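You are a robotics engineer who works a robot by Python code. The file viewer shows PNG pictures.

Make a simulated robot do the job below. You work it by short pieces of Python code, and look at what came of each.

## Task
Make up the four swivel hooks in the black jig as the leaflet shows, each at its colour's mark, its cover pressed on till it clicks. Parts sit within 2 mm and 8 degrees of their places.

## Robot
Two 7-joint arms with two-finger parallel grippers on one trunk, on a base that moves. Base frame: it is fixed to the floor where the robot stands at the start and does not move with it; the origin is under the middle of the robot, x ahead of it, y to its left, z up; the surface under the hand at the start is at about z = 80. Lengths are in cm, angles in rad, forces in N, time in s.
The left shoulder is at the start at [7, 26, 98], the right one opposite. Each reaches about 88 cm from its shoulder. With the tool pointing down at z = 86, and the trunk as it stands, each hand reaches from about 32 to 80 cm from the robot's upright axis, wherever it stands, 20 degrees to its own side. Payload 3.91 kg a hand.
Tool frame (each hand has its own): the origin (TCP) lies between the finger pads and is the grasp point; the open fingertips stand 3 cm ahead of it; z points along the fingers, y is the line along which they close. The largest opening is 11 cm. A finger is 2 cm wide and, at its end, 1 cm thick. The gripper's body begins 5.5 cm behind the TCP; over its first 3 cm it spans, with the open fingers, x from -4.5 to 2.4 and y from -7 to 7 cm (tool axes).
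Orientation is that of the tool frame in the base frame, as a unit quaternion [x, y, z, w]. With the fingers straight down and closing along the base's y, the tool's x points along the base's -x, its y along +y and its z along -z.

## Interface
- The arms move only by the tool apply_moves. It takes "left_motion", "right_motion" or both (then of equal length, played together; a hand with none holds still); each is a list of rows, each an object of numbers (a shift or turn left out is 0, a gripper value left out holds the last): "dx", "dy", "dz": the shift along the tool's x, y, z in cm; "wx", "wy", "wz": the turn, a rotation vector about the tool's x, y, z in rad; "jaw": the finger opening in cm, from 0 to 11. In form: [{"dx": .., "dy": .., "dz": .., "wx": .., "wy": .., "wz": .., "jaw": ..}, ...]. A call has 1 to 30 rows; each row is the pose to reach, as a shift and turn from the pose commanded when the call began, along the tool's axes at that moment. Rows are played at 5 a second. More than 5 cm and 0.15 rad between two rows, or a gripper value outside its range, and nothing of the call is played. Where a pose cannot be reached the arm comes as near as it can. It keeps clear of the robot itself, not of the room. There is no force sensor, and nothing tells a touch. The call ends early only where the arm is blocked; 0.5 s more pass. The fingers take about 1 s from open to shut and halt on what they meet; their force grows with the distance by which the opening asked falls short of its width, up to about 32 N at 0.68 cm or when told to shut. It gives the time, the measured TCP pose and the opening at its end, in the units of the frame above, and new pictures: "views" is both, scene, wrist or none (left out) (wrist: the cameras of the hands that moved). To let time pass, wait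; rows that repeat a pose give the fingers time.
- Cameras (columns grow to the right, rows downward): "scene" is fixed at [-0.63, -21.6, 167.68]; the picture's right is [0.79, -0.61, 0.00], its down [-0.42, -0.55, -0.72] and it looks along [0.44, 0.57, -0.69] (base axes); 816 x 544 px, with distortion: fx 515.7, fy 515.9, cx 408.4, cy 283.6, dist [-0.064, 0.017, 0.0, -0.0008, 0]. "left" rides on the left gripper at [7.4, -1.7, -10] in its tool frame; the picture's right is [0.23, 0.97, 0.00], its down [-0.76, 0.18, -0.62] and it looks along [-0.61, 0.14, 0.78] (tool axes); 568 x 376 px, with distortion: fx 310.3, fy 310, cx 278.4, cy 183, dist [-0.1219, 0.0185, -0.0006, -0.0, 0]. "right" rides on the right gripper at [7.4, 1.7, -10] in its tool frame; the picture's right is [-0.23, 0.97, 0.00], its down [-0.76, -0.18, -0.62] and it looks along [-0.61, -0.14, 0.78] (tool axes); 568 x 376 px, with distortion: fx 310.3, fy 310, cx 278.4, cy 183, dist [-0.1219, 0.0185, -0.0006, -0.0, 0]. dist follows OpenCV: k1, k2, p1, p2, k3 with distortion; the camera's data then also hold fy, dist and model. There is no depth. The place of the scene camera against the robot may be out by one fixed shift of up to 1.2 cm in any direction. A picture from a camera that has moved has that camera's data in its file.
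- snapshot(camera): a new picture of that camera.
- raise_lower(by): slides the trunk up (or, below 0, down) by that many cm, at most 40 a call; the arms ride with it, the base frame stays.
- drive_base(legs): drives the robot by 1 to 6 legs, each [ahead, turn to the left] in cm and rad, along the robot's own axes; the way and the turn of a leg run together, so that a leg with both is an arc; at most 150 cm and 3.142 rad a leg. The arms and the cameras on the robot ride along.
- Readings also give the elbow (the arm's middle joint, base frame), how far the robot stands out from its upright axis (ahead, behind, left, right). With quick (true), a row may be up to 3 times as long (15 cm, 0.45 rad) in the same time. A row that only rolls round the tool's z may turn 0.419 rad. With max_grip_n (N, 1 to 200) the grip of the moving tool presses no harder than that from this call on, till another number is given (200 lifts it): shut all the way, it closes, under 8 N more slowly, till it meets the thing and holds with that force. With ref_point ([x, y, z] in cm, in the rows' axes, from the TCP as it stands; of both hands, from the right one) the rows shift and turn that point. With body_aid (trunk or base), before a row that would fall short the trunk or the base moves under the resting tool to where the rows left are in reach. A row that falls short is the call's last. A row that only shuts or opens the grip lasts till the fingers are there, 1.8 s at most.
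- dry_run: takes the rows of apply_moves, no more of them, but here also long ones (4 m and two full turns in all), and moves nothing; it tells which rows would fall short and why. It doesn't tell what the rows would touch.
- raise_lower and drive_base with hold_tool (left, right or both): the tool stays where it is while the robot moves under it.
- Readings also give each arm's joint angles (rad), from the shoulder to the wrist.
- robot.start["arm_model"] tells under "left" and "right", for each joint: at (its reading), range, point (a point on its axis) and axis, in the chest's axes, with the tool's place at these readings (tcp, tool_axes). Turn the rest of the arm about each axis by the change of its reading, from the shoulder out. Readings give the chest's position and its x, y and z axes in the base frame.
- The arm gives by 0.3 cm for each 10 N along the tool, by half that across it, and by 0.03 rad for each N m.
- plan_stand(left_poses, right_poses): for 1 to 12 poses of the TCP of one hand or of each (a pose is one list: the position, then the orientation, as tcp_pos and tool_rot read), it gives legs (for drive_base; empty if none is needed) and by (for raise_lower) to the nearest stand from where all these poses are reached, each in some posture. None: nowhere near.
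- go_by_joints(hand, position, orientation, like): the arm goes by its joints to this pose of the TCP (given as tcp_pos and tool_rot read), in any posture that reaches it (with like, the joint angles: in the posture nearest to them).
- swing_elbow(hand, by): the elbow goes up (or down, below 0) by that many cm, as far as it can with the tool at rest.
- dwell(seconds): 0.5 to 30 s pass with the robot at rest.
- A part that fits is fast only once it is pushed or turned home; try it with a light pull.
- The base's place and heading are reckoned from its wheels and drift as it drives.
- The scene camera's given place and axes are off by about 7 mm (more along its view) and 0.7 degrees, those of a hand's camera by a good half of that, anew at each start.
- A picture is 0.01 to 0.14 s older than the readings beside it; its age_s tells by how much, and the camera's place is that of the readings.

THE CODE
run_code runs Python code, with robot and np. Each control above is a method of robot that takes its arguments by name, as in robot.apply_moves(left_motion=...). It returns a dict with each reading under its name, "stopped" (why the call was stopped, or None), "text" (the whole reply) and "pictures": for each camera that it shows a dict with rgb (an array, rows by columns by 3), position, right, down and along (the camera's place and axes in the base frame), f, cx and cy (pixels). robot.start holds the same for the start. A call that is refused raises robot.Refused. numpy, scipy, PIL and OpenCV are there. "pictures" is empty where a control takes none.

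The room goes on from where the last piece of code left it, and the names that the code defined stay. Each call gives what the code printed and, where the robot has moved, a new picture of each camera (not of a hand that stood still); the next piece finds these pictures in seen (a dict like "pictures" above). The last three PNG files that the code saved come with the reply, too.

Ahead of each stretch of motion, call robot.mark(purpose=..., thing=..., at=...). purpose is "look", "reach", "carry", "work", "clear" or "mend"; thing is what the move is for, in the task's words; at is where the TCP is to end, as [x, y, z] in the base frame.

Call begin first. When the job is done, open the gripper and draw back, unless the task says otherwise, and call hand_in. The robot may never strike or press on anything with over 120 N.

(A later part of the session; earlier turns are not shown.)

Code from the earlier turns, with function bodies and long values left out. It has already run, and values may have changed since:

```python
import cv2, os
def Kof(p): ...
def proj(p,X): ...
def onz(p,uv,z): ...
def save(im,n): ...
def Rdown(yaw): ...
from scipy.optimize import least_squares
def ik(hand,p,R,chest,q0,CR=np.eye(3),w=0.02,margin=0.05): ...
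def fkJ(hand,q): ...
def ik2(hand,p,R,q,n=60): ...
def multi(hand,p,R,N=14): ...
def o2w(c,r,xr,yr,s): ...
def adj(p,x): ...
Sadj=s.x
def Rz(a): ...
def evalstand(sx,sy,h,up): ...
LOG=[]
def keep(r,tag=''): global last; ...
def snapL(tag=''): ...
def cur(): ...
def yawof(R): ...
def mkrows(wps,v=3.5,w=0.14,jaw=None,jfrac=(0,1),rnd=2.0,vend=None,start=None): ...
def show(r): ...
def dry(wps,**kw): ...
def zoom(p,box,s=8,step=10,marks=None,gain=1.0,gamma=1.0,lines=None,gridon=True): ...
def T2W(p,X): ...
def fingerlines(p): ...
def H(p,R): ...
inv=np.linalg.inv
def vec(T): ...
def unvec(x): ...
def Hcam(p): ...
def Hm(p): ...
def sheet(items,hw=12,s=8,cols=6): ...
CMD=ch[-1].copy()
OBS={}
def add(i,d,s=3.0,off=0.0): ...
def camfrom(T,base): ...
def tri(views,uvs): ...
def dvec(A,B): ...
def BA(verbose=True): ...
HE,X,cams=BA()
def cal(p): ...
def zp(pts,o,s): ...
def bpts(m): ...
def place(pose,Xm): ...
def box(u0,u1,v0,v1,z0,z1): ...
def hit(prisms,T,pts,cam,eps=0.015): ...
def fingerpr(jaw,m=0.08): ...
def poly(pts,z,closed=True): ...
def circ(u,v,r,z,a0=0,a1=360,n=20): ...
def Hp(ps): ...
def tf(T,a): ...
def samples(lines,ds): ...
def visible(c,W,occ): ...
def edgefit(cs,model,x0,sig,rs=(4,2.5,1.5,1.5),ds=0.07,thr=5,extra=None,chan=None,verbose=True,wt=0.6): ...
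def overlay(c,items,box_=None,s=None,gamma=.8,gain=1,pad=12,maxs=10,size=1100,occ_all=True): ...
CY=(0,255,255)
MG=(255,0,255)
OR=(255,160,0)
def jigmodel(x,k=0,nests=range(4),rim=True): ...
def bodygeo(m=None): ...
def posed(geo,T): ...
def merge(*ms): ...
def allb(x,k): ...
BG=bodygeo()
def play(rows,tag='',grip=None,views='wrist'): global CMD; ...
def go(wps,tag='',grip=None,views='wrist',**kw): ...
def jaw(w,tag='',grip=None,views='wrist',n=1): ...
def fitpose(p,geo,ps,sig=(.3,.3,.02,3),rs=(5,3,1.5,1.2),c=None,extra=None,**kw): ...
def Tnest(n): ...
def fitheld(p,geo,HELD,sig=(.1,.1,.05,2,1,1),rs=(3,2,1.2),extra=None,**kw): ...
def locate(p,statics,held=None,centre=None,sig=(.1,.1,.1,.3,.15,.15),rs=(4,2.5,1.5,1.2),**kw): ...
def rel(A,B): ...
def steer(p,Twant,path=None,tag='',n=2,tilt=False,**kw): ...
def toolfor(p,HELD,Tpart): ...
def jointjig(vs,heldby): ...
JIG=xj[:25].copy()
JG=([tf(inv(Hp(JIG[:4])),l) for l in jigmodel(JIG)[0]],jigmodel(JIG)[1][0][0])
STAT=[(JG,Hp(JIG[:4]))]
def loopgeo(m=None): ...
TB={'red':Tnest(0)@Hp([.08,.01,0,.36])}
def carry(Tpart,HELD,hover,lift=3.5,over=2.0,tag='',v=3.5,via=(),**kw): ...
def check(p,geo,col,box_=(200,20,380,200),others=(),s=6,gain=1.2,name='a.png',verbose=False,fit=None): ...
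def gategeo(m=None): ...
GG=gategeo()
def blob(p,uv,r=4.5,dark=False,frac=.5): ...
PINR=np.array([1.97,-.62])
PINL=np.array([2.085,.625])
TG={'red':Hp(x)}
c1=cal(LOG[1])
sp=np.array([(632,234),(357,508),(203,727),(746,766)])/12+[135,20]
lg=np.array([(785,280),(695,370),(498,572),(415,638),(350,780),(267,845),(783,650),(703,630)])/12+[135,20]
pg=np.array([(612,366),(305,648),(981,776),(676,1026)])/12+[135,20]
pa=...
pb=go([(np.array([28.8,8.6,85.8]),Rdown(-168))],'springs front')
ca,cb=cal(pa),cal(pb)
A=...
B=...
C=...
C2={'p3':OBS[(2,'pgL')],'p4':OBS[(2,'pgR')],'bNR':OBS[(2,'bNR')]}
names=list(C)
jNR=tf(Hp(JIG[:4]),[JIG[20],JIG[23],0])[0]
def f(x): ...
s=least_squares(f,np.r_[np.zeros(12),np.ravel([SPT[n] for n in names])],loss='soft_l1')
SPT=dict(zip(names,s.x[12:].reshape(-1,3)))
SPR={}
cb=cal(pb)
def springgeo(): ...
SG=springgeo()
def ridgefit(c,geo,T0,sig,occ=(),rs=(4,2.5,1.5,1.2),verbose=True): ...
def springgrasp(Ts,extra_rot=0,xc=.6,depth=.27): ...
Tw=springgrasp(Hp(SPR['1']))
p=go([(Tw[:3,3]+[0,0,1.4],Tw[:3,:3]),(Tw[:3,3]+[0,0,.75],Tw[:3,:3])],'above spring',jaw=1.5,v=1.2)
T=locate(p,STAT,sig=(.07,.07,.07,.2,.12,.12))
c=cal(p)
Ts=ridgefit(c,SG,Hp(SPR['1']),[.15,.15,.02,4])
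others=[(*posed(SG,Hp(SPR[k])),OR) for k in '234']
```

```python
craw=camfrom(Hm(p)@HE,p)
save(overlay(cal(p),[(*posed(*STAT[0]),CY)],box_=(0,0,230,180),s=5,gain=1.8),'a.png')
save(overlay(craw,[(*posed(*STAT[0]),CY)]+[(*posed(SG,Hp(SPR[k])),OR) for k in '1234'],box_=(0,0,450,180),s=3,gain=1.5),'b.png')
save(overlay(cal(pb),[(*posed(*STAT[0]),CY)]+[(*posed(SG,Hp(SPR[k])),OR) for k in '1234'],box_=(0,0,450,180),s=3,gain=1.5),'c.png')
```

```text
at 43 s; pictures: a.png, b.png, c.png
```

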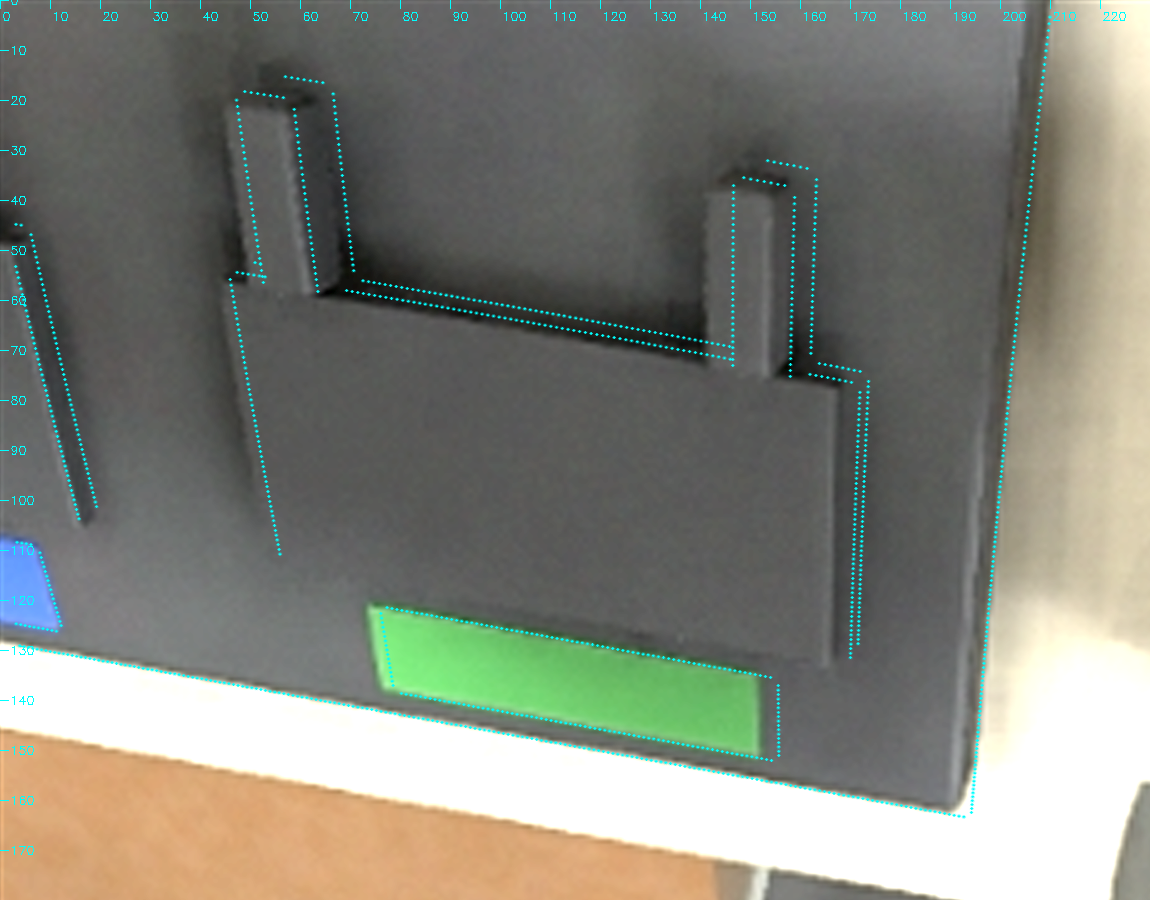

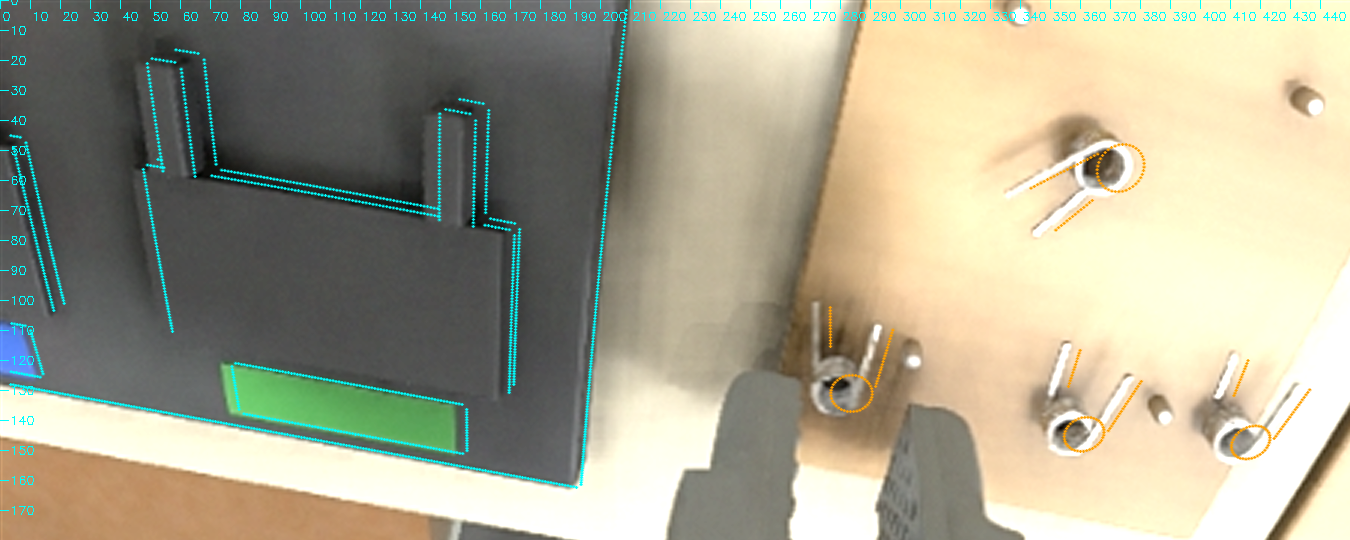

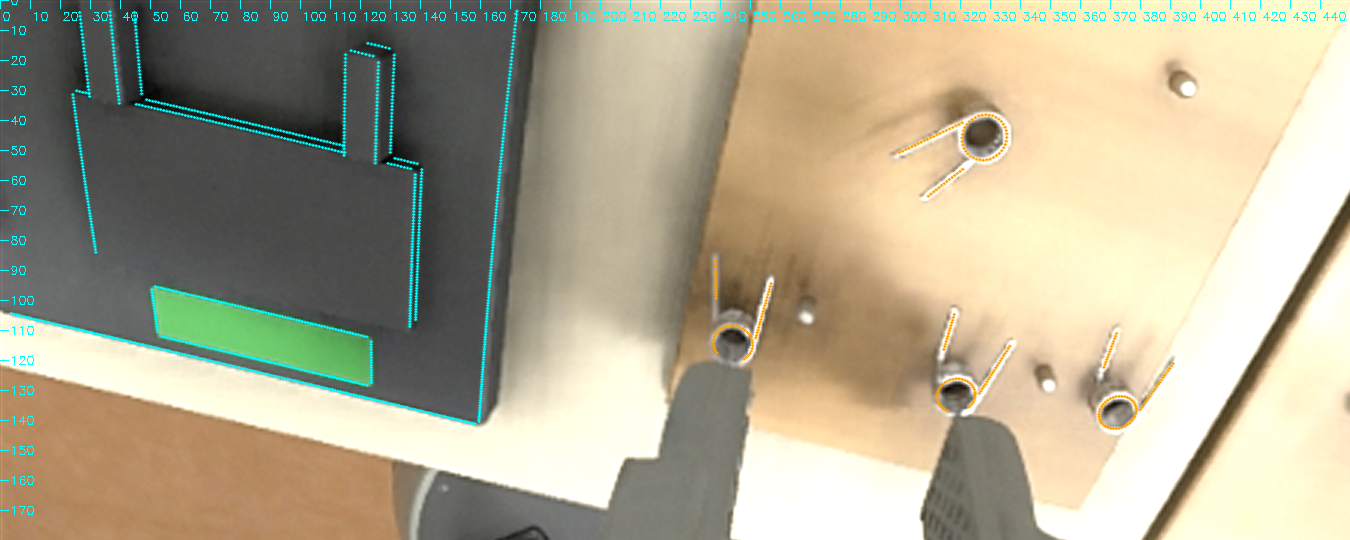

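```python
uN,uF,vL,vR,th=JIG[20:25]
JG=(JG[0]+[poly([(uN,vL),(uF,vL)],-th,False),poly([(uN,vR),(uF,vR)],-th,False)],JG[1]+[box(uN,uF,vR,vL,-th,0)]); STAT=[(JG,Hp(JIG[:4]))]
def coarse(c,lines,occ,rng_=.4,step=.04,chan=None):
    V=np.vstack(lines); i,t=samples(lines,.12); W=V[i]*(1-t)+V[i+1]*t; ok=visible(c,W,occ); W=W[ok]; d=(V[i+1]-V[i])[ok]; d/=np.linalg.norm(d,axis=1,keepdims=True)
    uv=proj(c,W); tg_=proj(c,W+.01*d)-uv; tg_/=np.linalg.norm(tg_,axis=1,keepdims=True); n=np.c_[-tg_[:,1],tg_[:,0]]
    im=cv2.GaussianBlur(np.sqrt(c['rgb'].astype(np.float32)),(0,0),.8); gx=cv2.Sobel(im,cv2.CV_32F,1,0)/8; gy=cv2.Sobel(im,cv2.CV_32F,0,1)/8
    Jx=(proj(c,W+[.1,0,0])-uv)/.1; Jy=(proj(c,W+[0,.1,0])-uv)/.1; g=np.arange(-rng_,rng_+1e-6,step); A_,B_=[a.ravel() for a in np.meshgrid(g,g)]
    q=(uv[None]+A_[:,None,None]*Jx[None]+B_[:,None,None]*Jy[None]).astype(np.float32)
    gn=cv2.remap(gx,q[...,0],q[...,1],cv2.INTER_LINEAR)*n[None,:,0:1]+cv2.remap(gy,q[...,0],q[...,1],cv2.INTER_LINEAR)*n[None,:,1:2]
    sc=np.sqrt(np.sqrt((gn**2).mean(2))).mean(1); k=sc.argmax(); return A_[k],B_[k]
def locate(p,statics,held=None,sig=(.1,.1,.08,.3,.15,.15),rs=(2.5,2,1.5,1.2),**kw):
    c=camfrom(Hm(p)@HE,p); C=H(p['tcp'],np.eye(3)); D=lambda x:C@Hp(x)@inv(C)
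    ex=[] if held is None else [(held[0][1],Hm(p)@held[1])]
    x0=np.zeros(6)
    if 'cmd' in p: x0[2]=.4*np.clip(p['tcp'][2]-p['cmd'][2,3]-.02,-.2,.2)
    L,oc=merge(*[posed(g,D(x0)@T) for g,T in statics]); x0[:2]=coarse(c,L,oc+ex)
    x=edgefit([c],lambda x,k:merge(*[posed(g,D(x)@T) for g,T in statics]),x0,sig,rs=rs,extra=lambda k:ex,ds=.1,**kw)
    p['T']=inv(D(x))@Hm(p); return p['T']
T=locate(p,STAT); c=cal(p); print('T-cmd',dvec(T,CMD))
TS={}
for k in '1234':
    TS[k]=ridgefit(c,SG,Hp(SPR[k]),[.15,.15,.02,4],rs=(2.5,1.5,1.2)); 
print('in tool',(inv(T)@TS['1'])[:3,3],'peg',tf(inv(T),onz(c,[blob(p,(304.4,120.5),3.5)],81.15)))
save(overlay(c,[(*posed(SG,TS[k]),MG) for k in TS],box_=(240,20,430,170),s=7),'a.png')
```

```text
fit [-0.088  0.107 -0.008  0.05   0.038 -0.152] sd [0.014 0.007 0.02  0.06  0.085 0.092] n [502] rms 0.21
T-cmd [ 0.013  0.022 -0.046 -0.002  0.004  0.002]
ridge [ 0.013  0.123 -0.002 -0.904] n 84 rms 0.18
ridge [-0.018  0.091  0.011  0.676] n 84 rms 0.31
ridge [ 0.365  0.593  0.761 -0.87 ] n 83 rms 2.46
ridge [ 0.079 -0.077 -0.001  1.254] n 84 rms 0.27
in tool [ 0.579 -0.223  3.412] peg [[1.339 0.876 3.592]]
at 43 s; pictures: a.png
```

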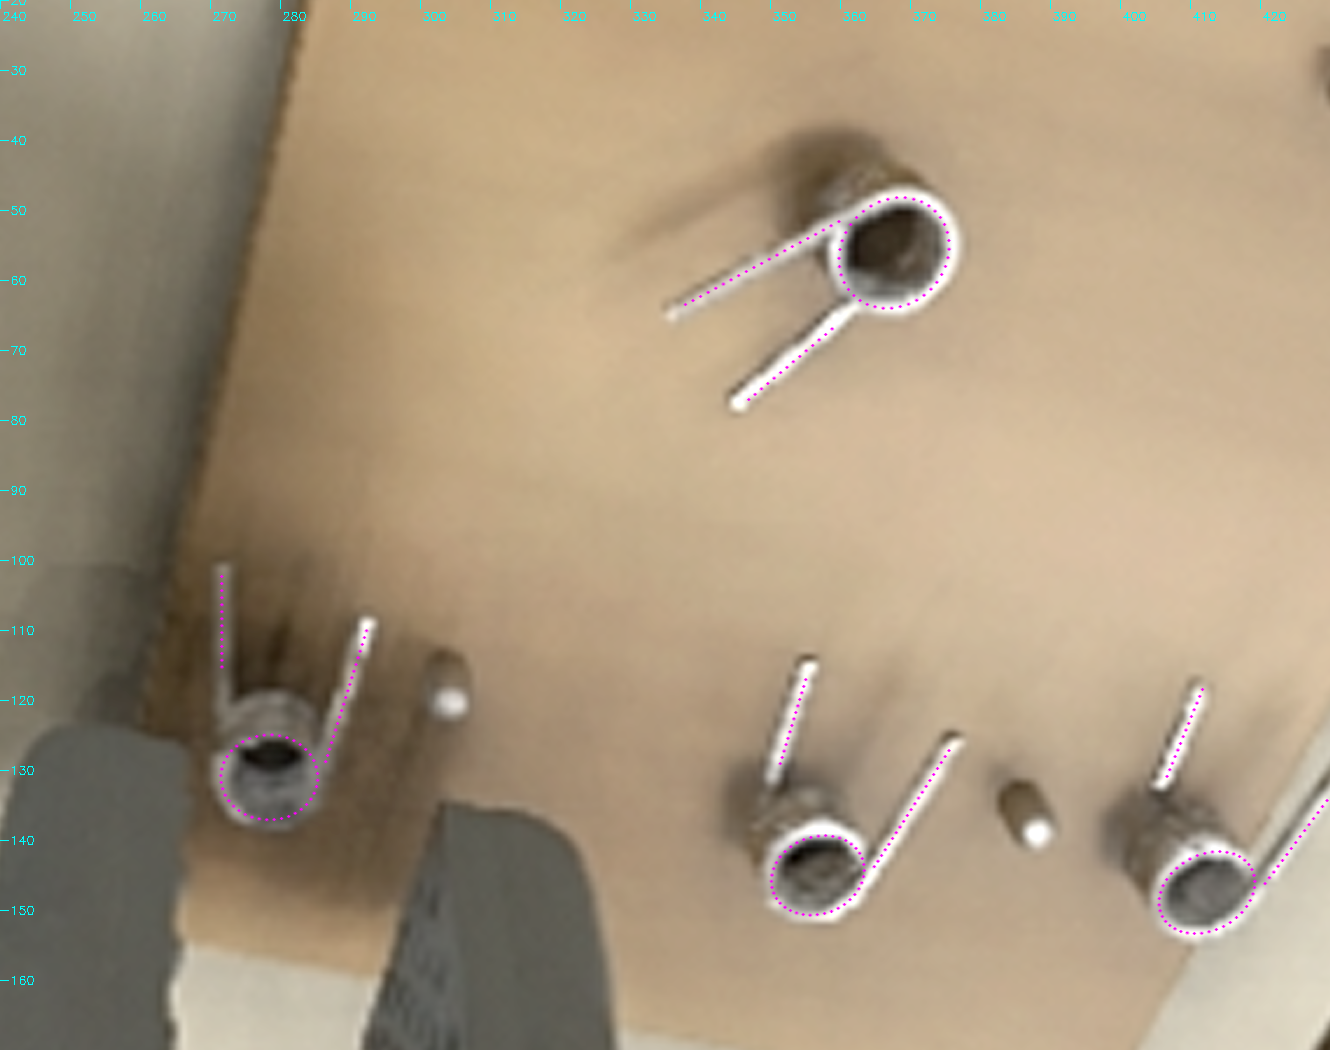

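```python
def springgeo():
    return [circ(0,0,.35,0,0,360,20),np.array([[.1,-.365,0],[1.25,-.495,0]]),np.array([[.45,.40,-.53],[1.27,.495,-.53]])],[]
SG=springgeo()
def ridgefit(c,geo,T0,sig,occ=(),rs=(2.5,1.5,1.2),verbose=True):
    sig=np.array(sig,float); x=np.zeros(len(sig)); im=c['rgb'].astype(np.float32); g=im[...,2]*.7+im[...,1]*.3
    V=np.vstack(geo[0]); i,t=samples(geo[0],.04); M=V[i]*(1-t)+V[i+1]*t; Dm=V[i+1]-V[i]; Dm/=np.linalg.norm(Dm,axis=1,keepdims=True)
    gb=cv2.GaussianBlur(g,(0,0),.7)-cv2.GaussianBlur(g,(0,0),2.0); W=tf(T0,M); ok=visible(c,W,list(occ)); best=-1e9
    for a in np.arange(-2,2.01,.25)*sig[0]:
        for b in np.arange(-2,2.01,.25)*sig[1]:
            for yw in np.array([-1.5,-.75,0,.75,1.5])*sig[3]:
                uv=proj(c,tf(T0@Hp([a,b,0,yw]),M[ok])).astype(np.float32); v=cv2.remap(gb,uv[None,:,0],uv[None,:,1],cv2.INTER_LINEAR); sc=(np.sign(v)*np.sqrt(np.abs(v))).mean()
                if sc>best: best=sc; x[[0,1,3]]=a,b,yw
    for rad in rs:
        T=T0@Hp(x); W=tf(T,M); ok=visible(c,W,list(occ)); uv=proj(c,W); tg_=proj(c,tf(T,M+.01*Dm))-uv; tg_/=np.linalg.norm(tg_,axis=1,keepdims=True); n=np.c_[-tg_[:,1],tg_[:,0]]
        o=np.arange(-rad-2,rad+2.01,.25); prof=0
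        for a in(-.7,0,.7):
            q=uv[:,None]+n[:,None]*o[None,:,None]+a*tg_[:,None]; prof=prof+cv2.remap(g,q[...,0].astype(np.float32),q[...,1].astype(np.float32),cv2.INTER_CUBIC)/3
        rr=prof[:,8:-8]-.5*(prof[:,:-16]+prof[:,16:]); oo=o[8:-8]
        sc=np.clip(rr,0,None)*np.exp(-.5*(oo/(rad*.9))**2); j=sc.argmax(1); ar=np.arange(len(j)); w=np.clip(rr[ar,j]/40,0,1)*ok*(rr[ar,j]>8); m=uv+n*oo[j][:,None]
        def f(y):
            e=((proj(c,tf(T0@Hp(y),M))-m)*n).sum(1); return np.r_[w*np.sign(e)*.6*np.sqrt(np.log1p((e/.6)**2)+1e-12)/.6,y/sig]
        s=least_squares(f,x,x_scale=sig); x=s.x
    if verbose: print('ridge',x,'n',int((w>0).sum()),'rms %.2f'%(.6*np.sqrt(np.mean(s.fun**2))))
    return T0@Hp(x)
locate(pb,STAT); print(dvec(pb['T'],pb['cmd']))
Dd=zp(dict(c1=(270,780),c2=(817,872),c3=(1208,891),c4=(893,250),l1=(222,566),r1=(369,620),l2=(809,660),r2=(957,735),l3=(1201,685),l4=(735,405),r4=(668,317),p1=(451,703),p2=(1037,833)),(240,20),7)
def f(x):
    Ta=Hm(pa)@unvec(x[:6]); Tb_=pb['T']@unvec(x[6:12]); Td=p['T']@unvec(x[12:18]); Xs=x[18:].reshape(-1,3); r=[x[:6]/np.r_[[.07]*3,[.002]*3],x[6:12]/np.r_[[.03]*3,[.0015]*3],x[12:18]/np.r_[[.03]*3,[.0015]*3]]
    for c,d,sg in((camfrom(Ta@HE,pa),A,.3),(camfrom(Tb_@HE,pb),B,.3),(camfrom(Td@HE,pb),Dd,.3),(c1,C,.4),(cal(LOG[2]),C2,.4)):
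        idx=[j for j,n in enumerate(names) if n in d]; r.append(((proj(c,Xs[idx])-np.array([d[names[j]] for j in idx]))/sg).ravel())
    r.append((proj(camfrom(Ta@HE,pa),jNR)[0]-(np.array([33,478])/6+[180,20]))/.4)
    g=lambda L:np.array([Xs[names.index(n),2] for n in L])
    for L in(['c1','c2','c3','c4','r1','r2','r3','r4'],['l1','l2','l3','l4'],['p1','p2','p3','p4']): r.append((g(L)-g(L).mean())/.02)
    return np.concatenate(r)
s=least_squares(f,np.r_[np.zeros(18),np.ravel([SPT[n] for n in names])],loss='soft_l1'); print(s.x[:18],np.sqrt(np.mean(s.fun**2)))
SPT=dict(zip(names,s.x[18:].reshape(-1,3))); p['T']=p['T']@unvec(s.x[12:18]); print(SPT)
for k in '1234':
    c_,l_,r_=SPT['c'+k],SPT['l'+k],SPT['r'+k]; m=(l_+r_)/2-c_; SPR[k]=np.r_[c_,np.degrees(np.arctan2(m[1],m[0]))]
print(SPR); print('in tool',(inv(p['T'])@Hp(SPR['1']))[:3,3])
```

```text
fit [-0.028 -0.05   0.135 -0.111  0.162 -0.232] sd [0.022 0.01  0.026 0.075 0.105 0.111] n [495] rms 0.25
[-0.002  0.121 -0.143  0.006  0.006  0.001]
[ 0.009  0.107 -0.05   0.001  0.    -0.     0.012  0.084 -0.1   -0.001  0.    -0.    -0.006  0.087 -0.006 -0.001  0.     0.001] 0.8224926613573291
{'c1': array([28.772, 10.67 , 81.356]), 'c2': array([29.534,  6.801, 81.351]), 'c3': array([30.507,  4.053, 81.356]), 'c4': array([33.516,  8.585, 81.354]), 'l1': array([29.883, 11.475, 80.812]), 'r1': array([30.119, 10.523, 81.359]), 'l2': array([30.771,  7.462, 80.815]), 'r2': array([30.86 ,  6.46 , 81.353]), 'l3': array([31.7  ,  4.755, 80.814]), 'r3': array([31.828,  3.768, 81.352]), 'l4': array([32.152,  8.845, 80.812]), 'r4': array([32.655,  9.658, 81.358]), 'p1': array([29.672,  9.72 , 81.163]), 'p2': array([30.354,  5.386, 81.169]), 'p3': array([34.784, 10.554, 81.165]), 'p4': array([35.472,  6.207, 81.171]), 'bNR': array([28.037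,  3.001, 80.586])}
{'1': array([28.772, 10.67 , 81.356, 14.986]), '2': array([29.534,  6.801, 81.351,  7.131]), '3': array([30.507,  4.053, 81.356,  9.418]), '4': array([ 33.516,   8.585,  81.354, 149.086])}
in tool [ 0.581 -0.205  3.385]
at 43 s; pictures: none, as the robot has not moved
```

```python
def locboard(p,skip=''):
    """pose from jig, refined on the other springs and the pegs"""
    T=locate(p,STAT,verbose=False); c=cal(p); P3=[];U=[]
    for k in '1234':
        if k in SPR and k not in skip and visible(c,SPR[k][None,:3],[])[0]:
            Ts=ridgefit(c,SG,Hp(SPR[k]),[.1,.1,.002,1],verbose=False); P3.append(SPR[k][:3]); U.append(proj(c,Ts[:3,3])[0])
        W=SPT['p'+k]
        if visible(c,W[None],[])[0] and 8<proj(c,W)[0,1]: P3.append(W); U.append(blob(p,proj(c,W)[0],4))
    P3=np.array(P3);U=np.array(U)
    s=least_squares(lambda x:np.r_[((proj(camfrom(T@unvec(x)@HE,p),P3)-U)/.4).ravel(),x/np.r_[[.05]*3,[.0015]*3]],np.zeros(6),loss='soft_l1')
    p['T']=T@unvec(s.x); print('board fix',s.x[:3],len(P3),'rms %.2f'%(.4*np.sqrt(np.mean(s.fun**2))),'T-cmd',dvec(p['T'],CMD)); return p['T']
Tw=springgrasp(Hp(SPR['1']))
p=steer(p,Tw,path=[(1,.25),(1,.7),(1,.95),(1,1)],tag='at spring')
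T=locboard(p,'1'); c=cal(p); Ts=ridgefit(c,SG,Hp(SPR['1']),[.08,.08,.002,2]); print('in tool',(inv(T)@Ts)[:3,3],'peg',tf(inv(T),SPT['p1']))
save(overlay(c,[(*posed(SG,Ts),MG)],box_=(240,90,330,170),s=10,gain=1.3),'a.png')
```

```text
t 44.2 stopped None tcp [28.25, 10.59, 84.05] yaw -171.51 z [0.0007, -0.01, -0.9999] jaw 1.56 q [-0.372, 2.32, 0.272, 2.265, -0.946, 0.387, 0.36] chest z 97.97
   #30 meas-cmd [ 0.089 -0.058 -0.065 -0.001  0.001  0.001]
board fix [-0.005  0.082 -0.012] 7 rms 0.24 T-cmd [ 0.066 -0.097 -0.033 -0.002  0.004 -0.   ]
ridge [ 0.013  0.024 -0.    -0.543] n 84 rms 0.24
in tool [ 0.577 -0.091  2.723] peg [[1.319 1.004 2.925]]
at 44 s; pictures: scene, left, a.png
```

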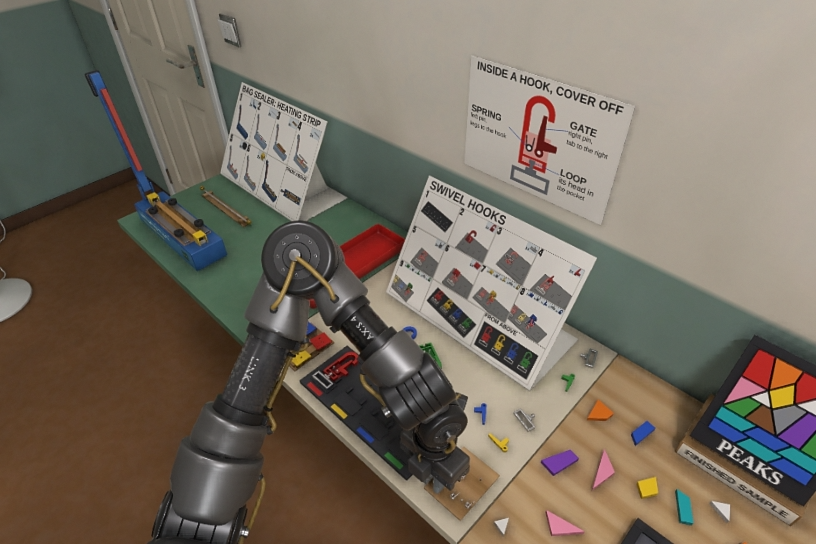

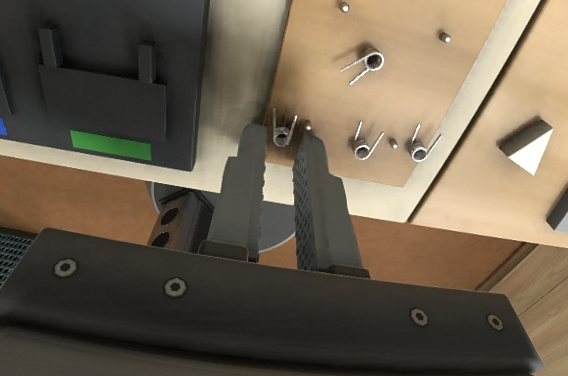

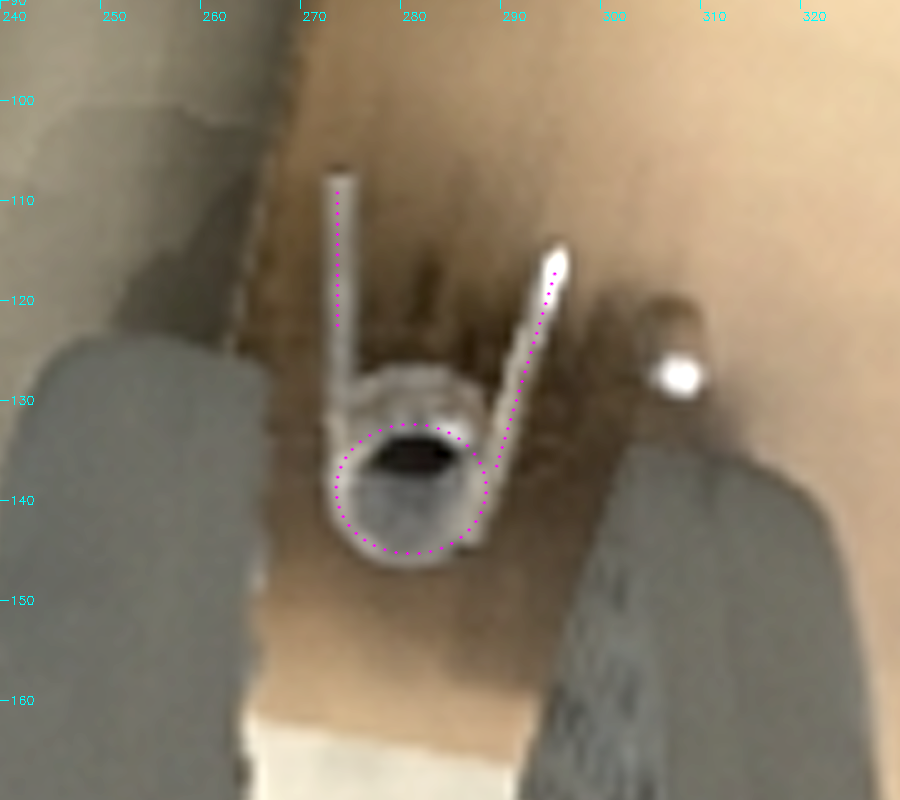

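```python
p=jaw(0,'grip spring',grip=7)
T=locboard(p,'1'); c=cal(p); Ts=ridgefit(c,SG,Ts,[.08,.08,.002,4]); HELD=inv(T)@Ts; print('in tool',HELD[:3,3])
save(overlay(c,[(*posed(SG,Ts),MG)],box_=(240,90,330,170),s=10,gain=1.3),'a.png')
```

```text
t 45.4 stopped None tcp [28.3, 10.49, 84.21] yaw -171.51 z [0.0007, -0.01, -0.9999] jaw 0.71 q [-0.372, 2.321, 0.274, 2.264, -0.946, 0.391, 0.36] chest z 97.97
   #31 meas-cmd [ 0.139 -0.158  0.095 -0.001  0.001  0.001]
board fix [-0.011  0.084  0.002] 7 rms 0.23 T-cmd [ 0.064 -0.169  0.023 -0.003  0.004 -0.   ]
ridge [-0.015 -0.076 -0.    13.234] n 72 rms 0.37
in tool [ 0.583 -0.086  2.778]
at 45 s; pictures: scene, left, a.png
```

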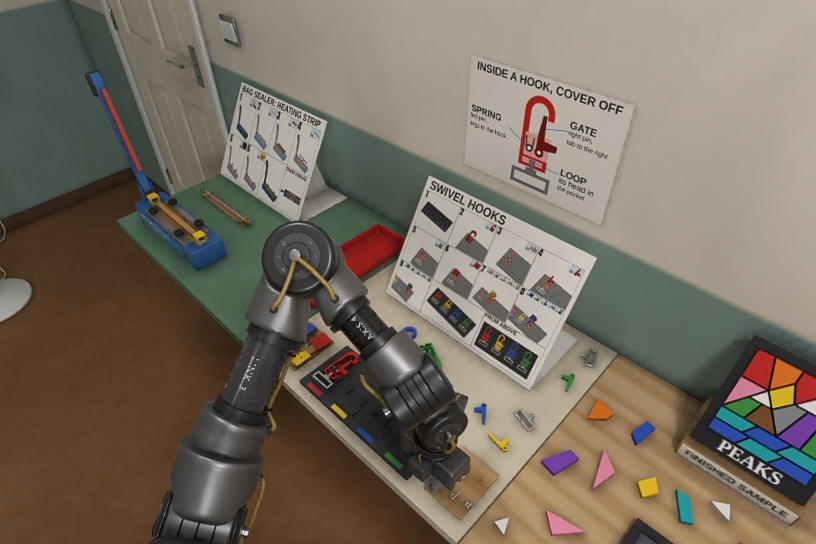

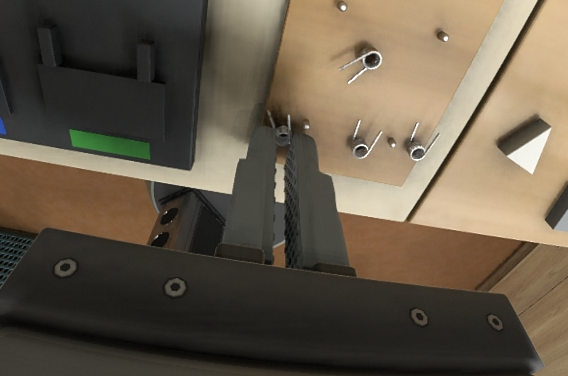

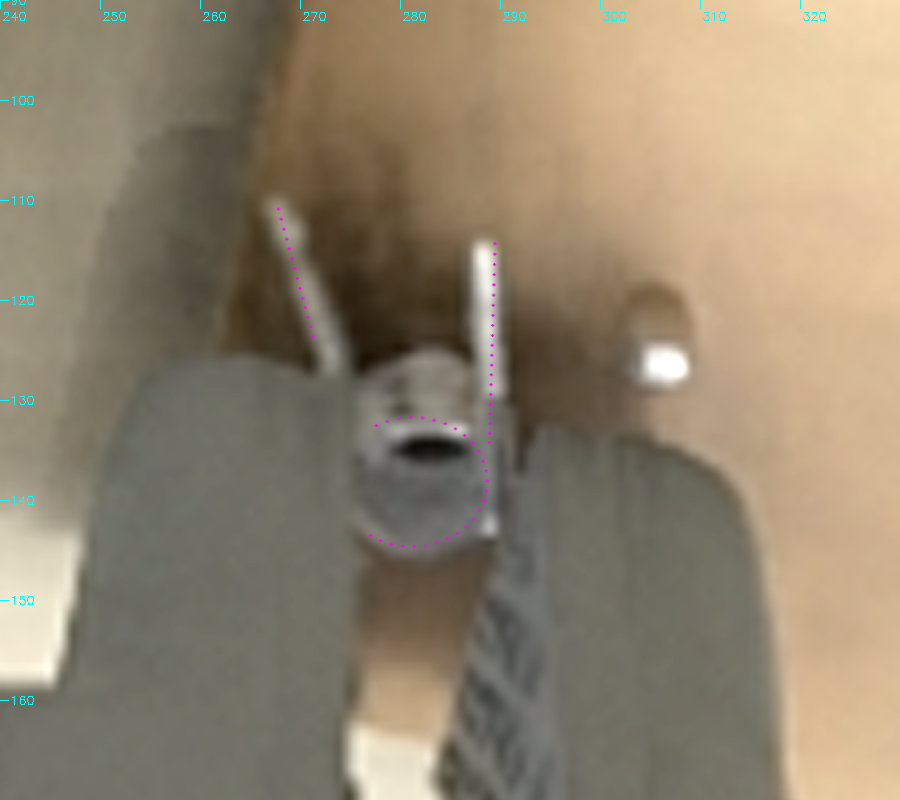

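```python
Tsp=TB['red']@Hp([*PINL,.25+.6,0])
robot.mark(purpose='carry',thing='spring',at=(Tsp@inv(HELD))[:3,3].tolist())
p0_,R0_=cur()
p=go([(p0_+[0,0,1.6],R0_)],'spring lifted',v=.9)
def avgsnap(p,n=4):
    ims=[p['rgb'].astype(np.float32)]
    for k in range(n):
        a=robot.snapshot(camera='left')['pictures']['left']['rgb'].astype(np.float32); ims.append(a)
    p['rgb']=np.clip(np.mean(ims,0)+.5,0,255).astype(np.uint8); return p
avgsnap(p)
c=camfrom(Hm(p)@HE,p); Ts=ridgefit(c,SG,Hm(p)@HELD,[.06,.06,.01,3,5,5]); print(rel(H([0,0,0],np.diag([1,-1,-1.])),inv(Hm(p))@Ts))
save(np.hstack([zoom(c,(255,100,305,155),14,gain=1.3),overlay(c,[(*posed(SG,Ts),MG),([tf(Ts,circ(0,0,.39,-.58))],[],CY)],box_=(255,100,305,155),s=14,gain=1.3)]),'a.png')
```

```text
t 46.2 stopped None tcp [28.11, 10.68, 85.83] yaw -171.51 z [0.0007, -0.01, -0.9999] jaw 0.71 q [-0.328, 2.33, 0.276, 2.257, -0.962, 0.436, 0.353] chest z 97.97
   #32 meas-cmd [-0.049  0.034  0.115 -0.001  0.001  0.001]
ridge [-0.129 -0.037  0.002  3.058 -6.983 -1.041] n 60 rms 0.22
[ 0.474  0.009 -2.778 22.358 -6.488 -1.491]
at 46 s; pictures: scene, left, a.png
```

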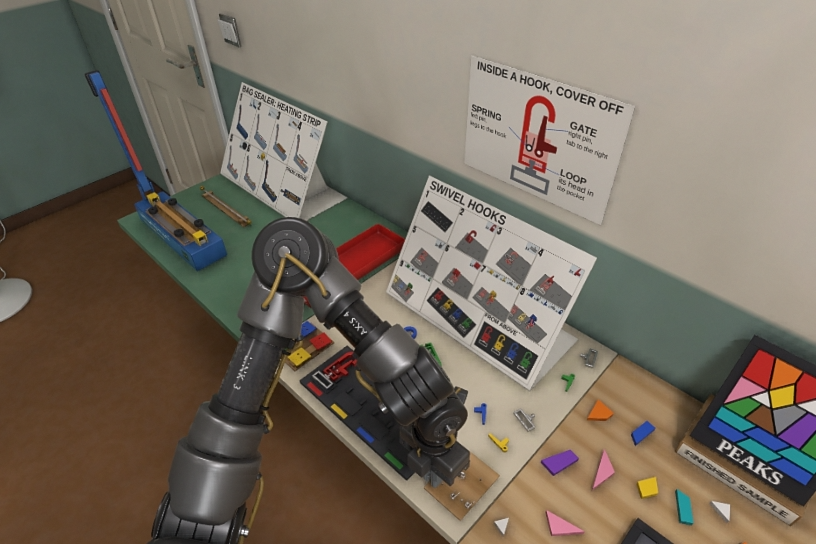

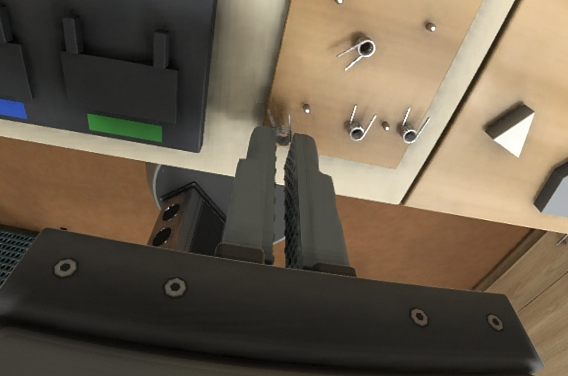

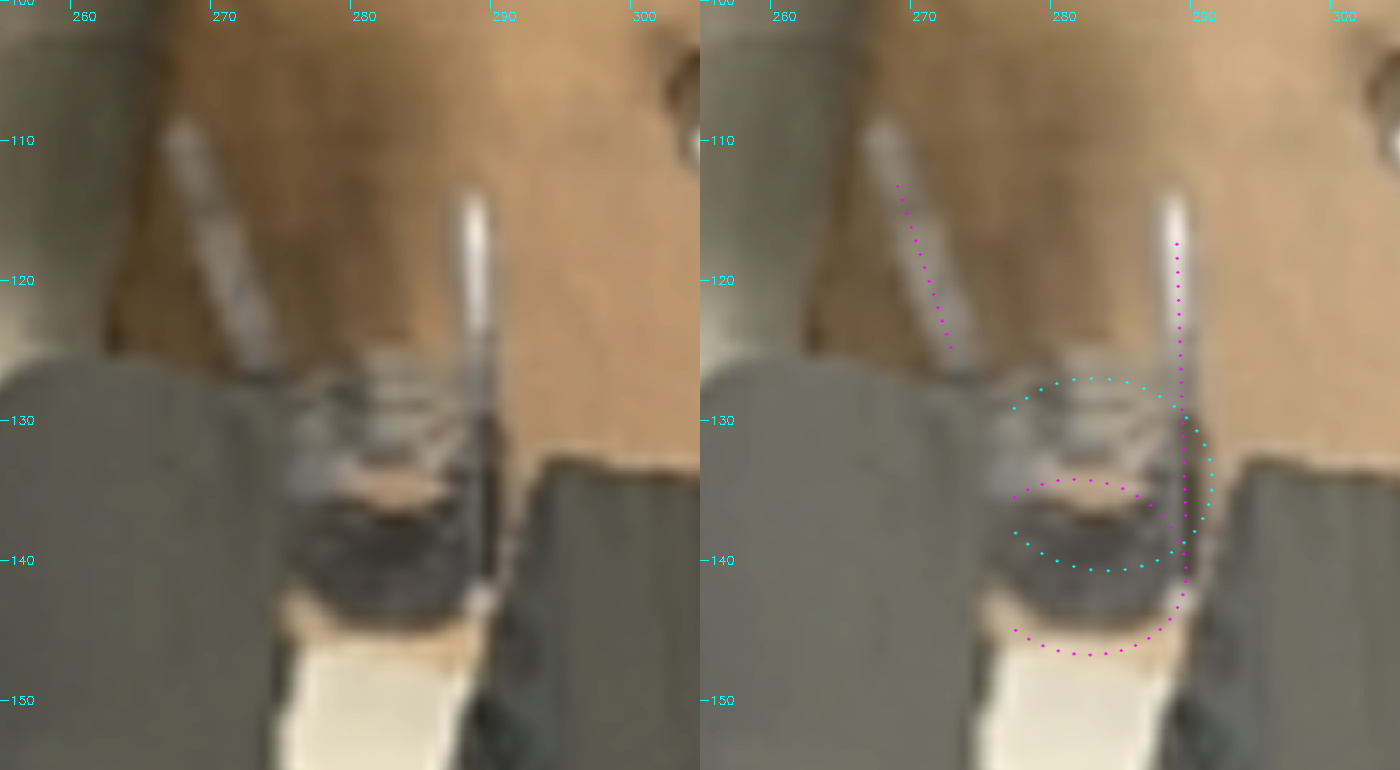

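```python
FLIP=H([0,0,0],np.diag([1,-1,-1.]))
def springpts(p,pts,z,x0,zs=.02):
    """pts: rt, lt (leg tips), tb (top ring outer back), tf (lens top), bb (lens bottom), bf (bottom outer front), cx (lens centre column)"""
    c=camfrom(HE,p)
    def f(x):
        T=FLIP@Hp([x[0],x[1],-x[2],x[3],x[4],x[5]]); r=[]
        for k,m in(('rt',(1.30,-.5,0)),('lt',(1.31,.5,-.53))):
            if k in pts: r+=list(proj(c,tf(T,m))[0]-pts[k])
        e=lambda R_,z_:proj(c,tf(T,circ(0,0,R_,z_,n=48)))
        for k,R_,z_,fn in(('tb',.40,0,np.max),('tf',.30,0,np.min),('bb',.30,-.56,np.max),('bf',.40,-.56,np.min)):
            if k in pts: r.append(fn(e(R_,z_)[:,1])-pts[k])
        if 'cx' in pts: r.append(proj(c,tf(T,[0,0,-.28]))[0,0]-pts['cx'])
        return np.r_[np.array(r)/.4,(x[2]-z)/zs,x[4]/1.5,x[5]/6]
    s=least_squares(f,[x0[0],x0[1],z,x0[2],0,0]); x=s.x; print('spring in tool: x %.3f y %.3f z %.3f yaw %.1f roll %.1f pitch %.1f'%(x[0],-x[1],*x[2:]),'res',np.round(s.fun[:-3]*.4,1))
    return FLIP@Hp([x[0],x[1],-x[2],x[3],x[4],x[5]])
springpts(p,dict(rt=(295.8,115),lt=(274,107.5),tb=146.6,tf=133.3,bb=137.8,bf=126.3,cx=281.3),2.723,(.58,.09,6))
HELD=springpts(p,dict(rt=(288.8,114),lt=(267.7,109.3),tb=145.6,tf=133.1,bb=136.4,bf=124.8,cx=283.3),2.778,(.58,0,20))
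```

```text
spring in tool: x 0.565 y -0.073 z 2.726 yaw 7.0 roll -0.3 pitch -1.2 res [ 0.2  0.2 -0.3 -0.3 -0.1  0.3  0.6 -0.7  0.1]
spring in tool: x 0.582 y -0.008 z 2.779 yaw 22.8 roll -2.7 pitch -6.4 res [ 0.5 -0.4 -0.2  0.5 -0.2  0.3  0.2 -0.3 -0.3]
at 46 s; pictures: none, as the robot has not moved
```

```python
ims=[robot.snapshot(camera='scene')['pictures']['scene'] for k in range(6)]
sc=dict(ims[0]); sc['rgb']=np.mean([a['rgb'] for a in ims],0).astype(np.uint8); S4=adj(sc,Sadj)
def wallview(xw,yr,zr,s):
    u=np.array([np.cos(np.radians(8)),np.sin(np.radians(8)),0]); v=np.array([-u[1],u[0],0])
    Z,Y=np.meshgrid(np.arange(zr[1],zr[0],-1/s),np.arange(yr[1],yr[0],-1/s),indexing='ij')
    uv=proj(S4,xw*u+Y.reshape(-1,1)*v+Z.reshape(-1,1)*np.array([0,0,1.])).astype(np.float32)
    return cv2.remap(S4['rgb'],uv[:,0].reshape(Z.shape),uv[:,1].reshape(Z.shape),cv2.INTER_CUBIC)
save(wallview(81,(5,50),(100,135),28),'b.png')
HELD=FLIP@Hp([.585,.0,-2.778,22.3,-1.0,-5.2])
Tsp=TB['red']@Hp([*PINL,1.3+.6,0])
Tt=Tsp@inv(HELD); p0_,R0_=cur()
p=go([(p0_+[0,1,2.2],R0_),(Tt[:3,3]+[0,0,2.6],Tt[:3,:3]),(Tt[:3,3]+[0,0,1.2],Tt[:3,:3])],'spring over red',v=3)
avgsnap(p,3)
def checks(p,col,box_=(235,60,335,160),s=11):
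    st=STAT+[(BG,TB[col]),(GG,TG[col])]
    T=locate(p,st,verbose=False); c=cal(p); r=rel(TB[col],T@HELD@H([0,0,-.6],np.eye(3))); print('spring foot in body',r,'T-cmd',dvec(T,CMD))
    pin=[tf(TB[col],circ(*q,.19,z)) for q in(PINL,PINR) for z in(1.22,)]
    save(overlay(c,[(pin,[],CY),(*posed(SG,T@HELD),MG),(*posed(GG,TG[col]),OR)],box_=box_,s=s,gain=1.2),'a.png'); return r
r=checks(p,'red')
```

```text
t 49.1 stopped None tcp [27.5, 42.43, 86.81] yaw 166.15 z [-0.0904, 0.0009, -0.9959] jaw 0.71 q [0.48, 2.316, -0.845, 1.957, -1.182, 0.572, -1.108] chest z 97.99
   #33 meas-cmd [ 0.137 -0.123 -0.178 -0.004 -0.001 -0.003]
spring foot in body [ 2.241  0.466  2.471 -0.521  0.194  0.158] T-cmd [ 0.114 -0.105  0.046  0.002  0.004 -0.008]
at 49 s; pictures: scene, left, b.png, a.png
```

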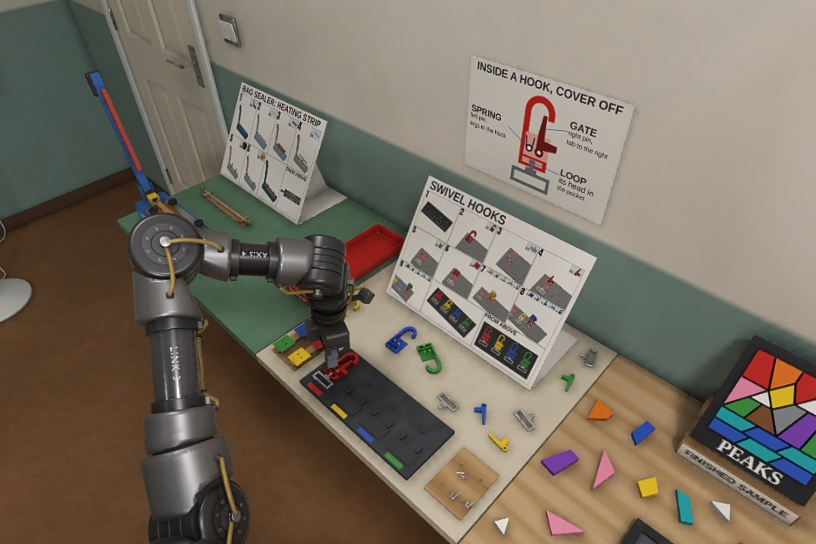

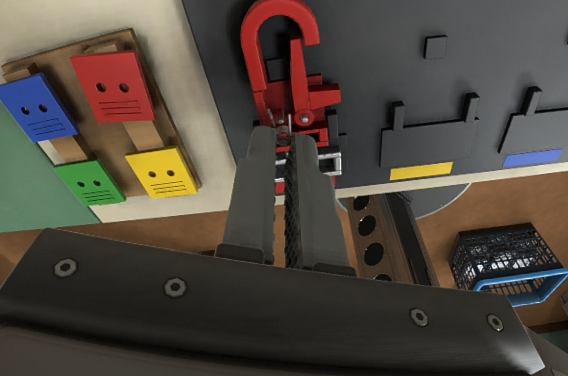

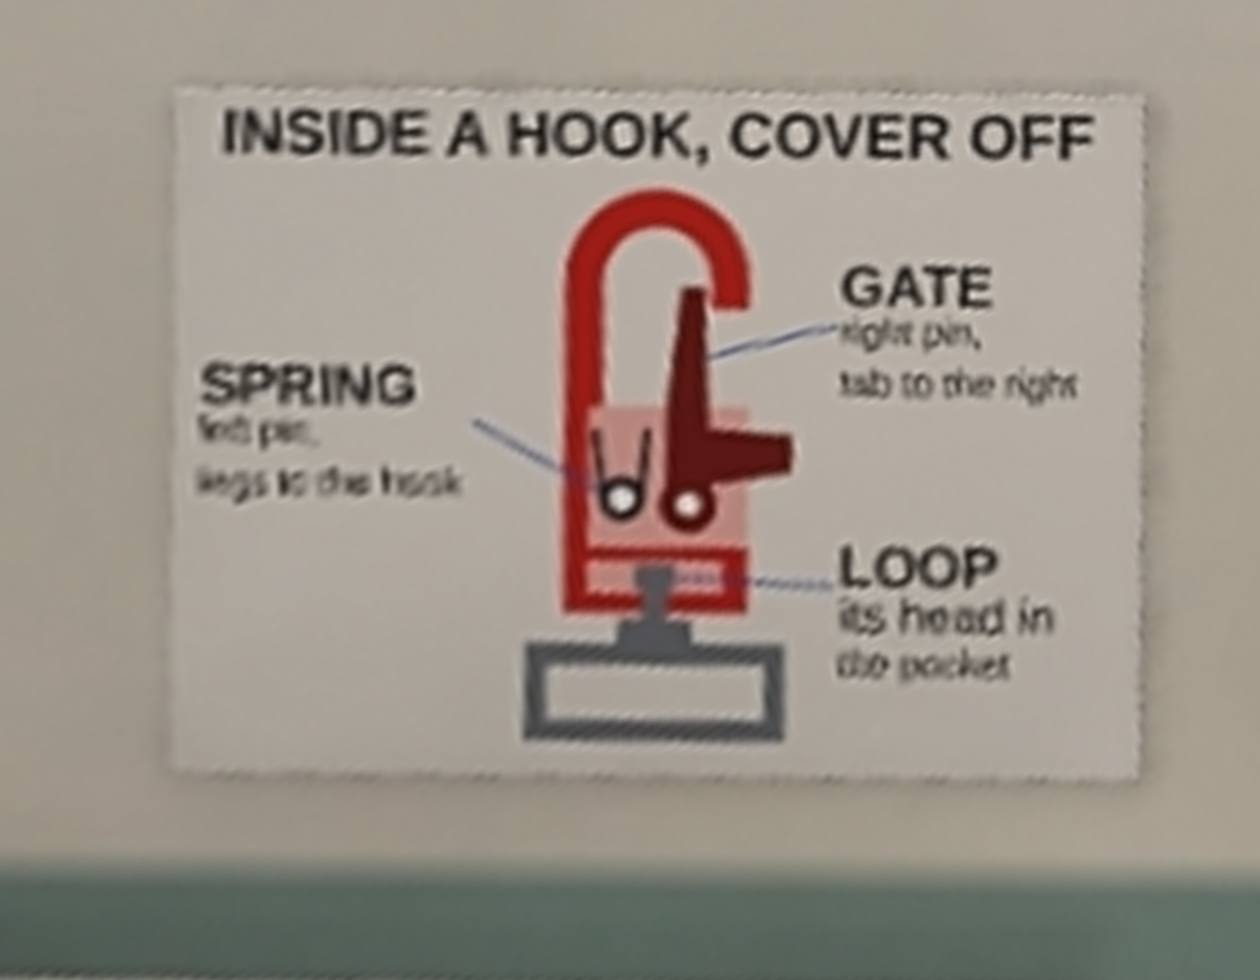

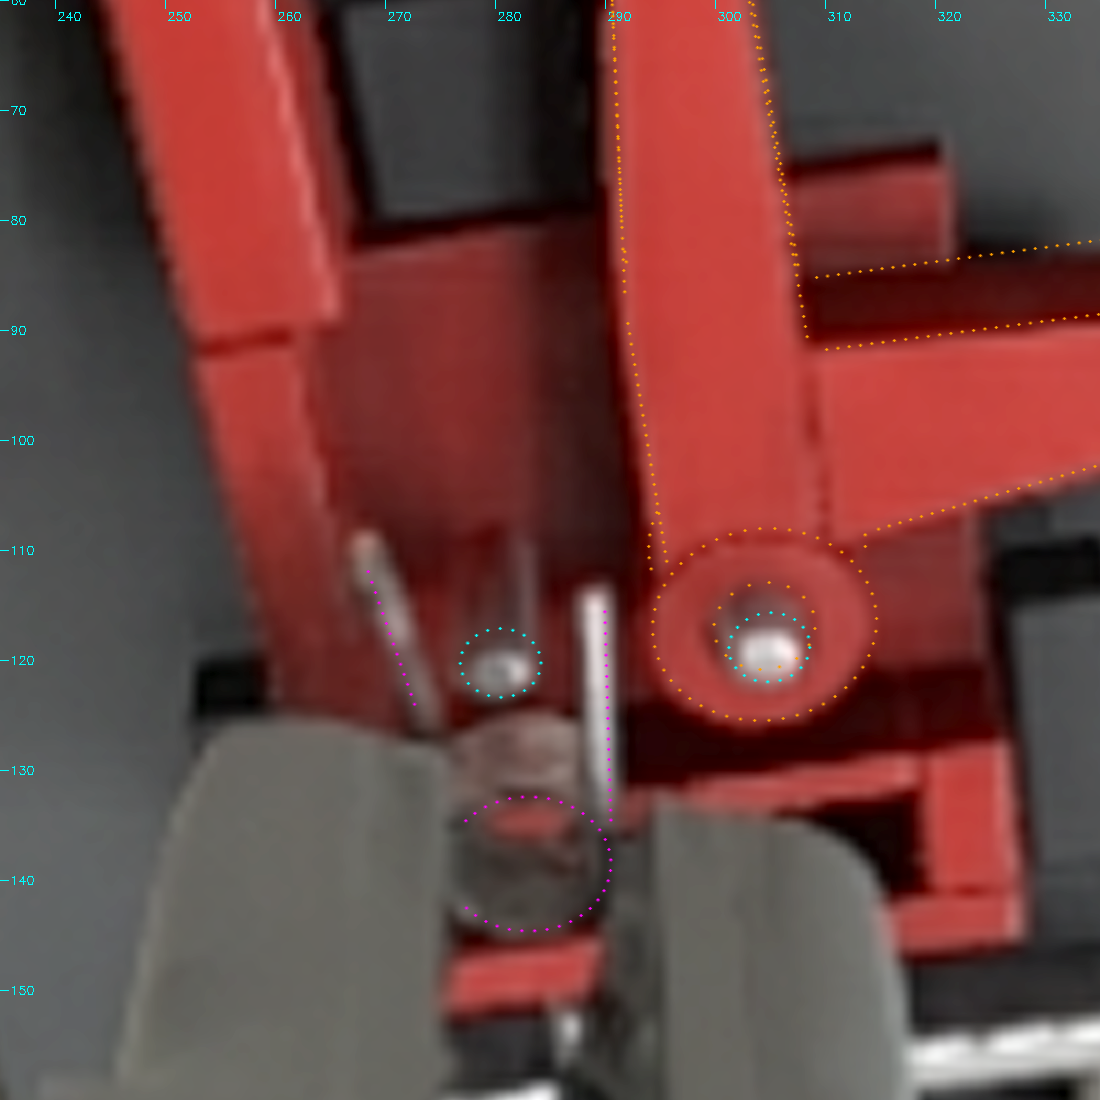

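```python
FOOT=H([0,0,-.6],np.eye(3))
p=steer(p,toolfor(p,HELD@FOOT,TB['red']@Hp([*PINL,1.42,0])),path=[(.8,.3),(1,.75),(1,.95),(1,1)],tag='spring low')
avgsnap(p,2); r=checks(p,'red')
```

```text
t 50.0 stopped None tcp [27.16, 42.71, 85.98] yaw 166.84 z [-0.0925, 0.0006, -0.9957] jaw 0.71 q [0.496, 2.306, -0.873, 1.967, -1.171, 0.548, -1.096] chest z 98.0
   #34 meas-cmd [-0.028  0.03   0.044 -0.003  0.001 -0.001]
spring foot in body [2.033 0.723 1.501 0.044 0.177 0.173] T-cmd [ 0.046 -0.012  0.128  0.001  0.005 -0.007]
at 50 s; pictures: scene, left, a.png
```

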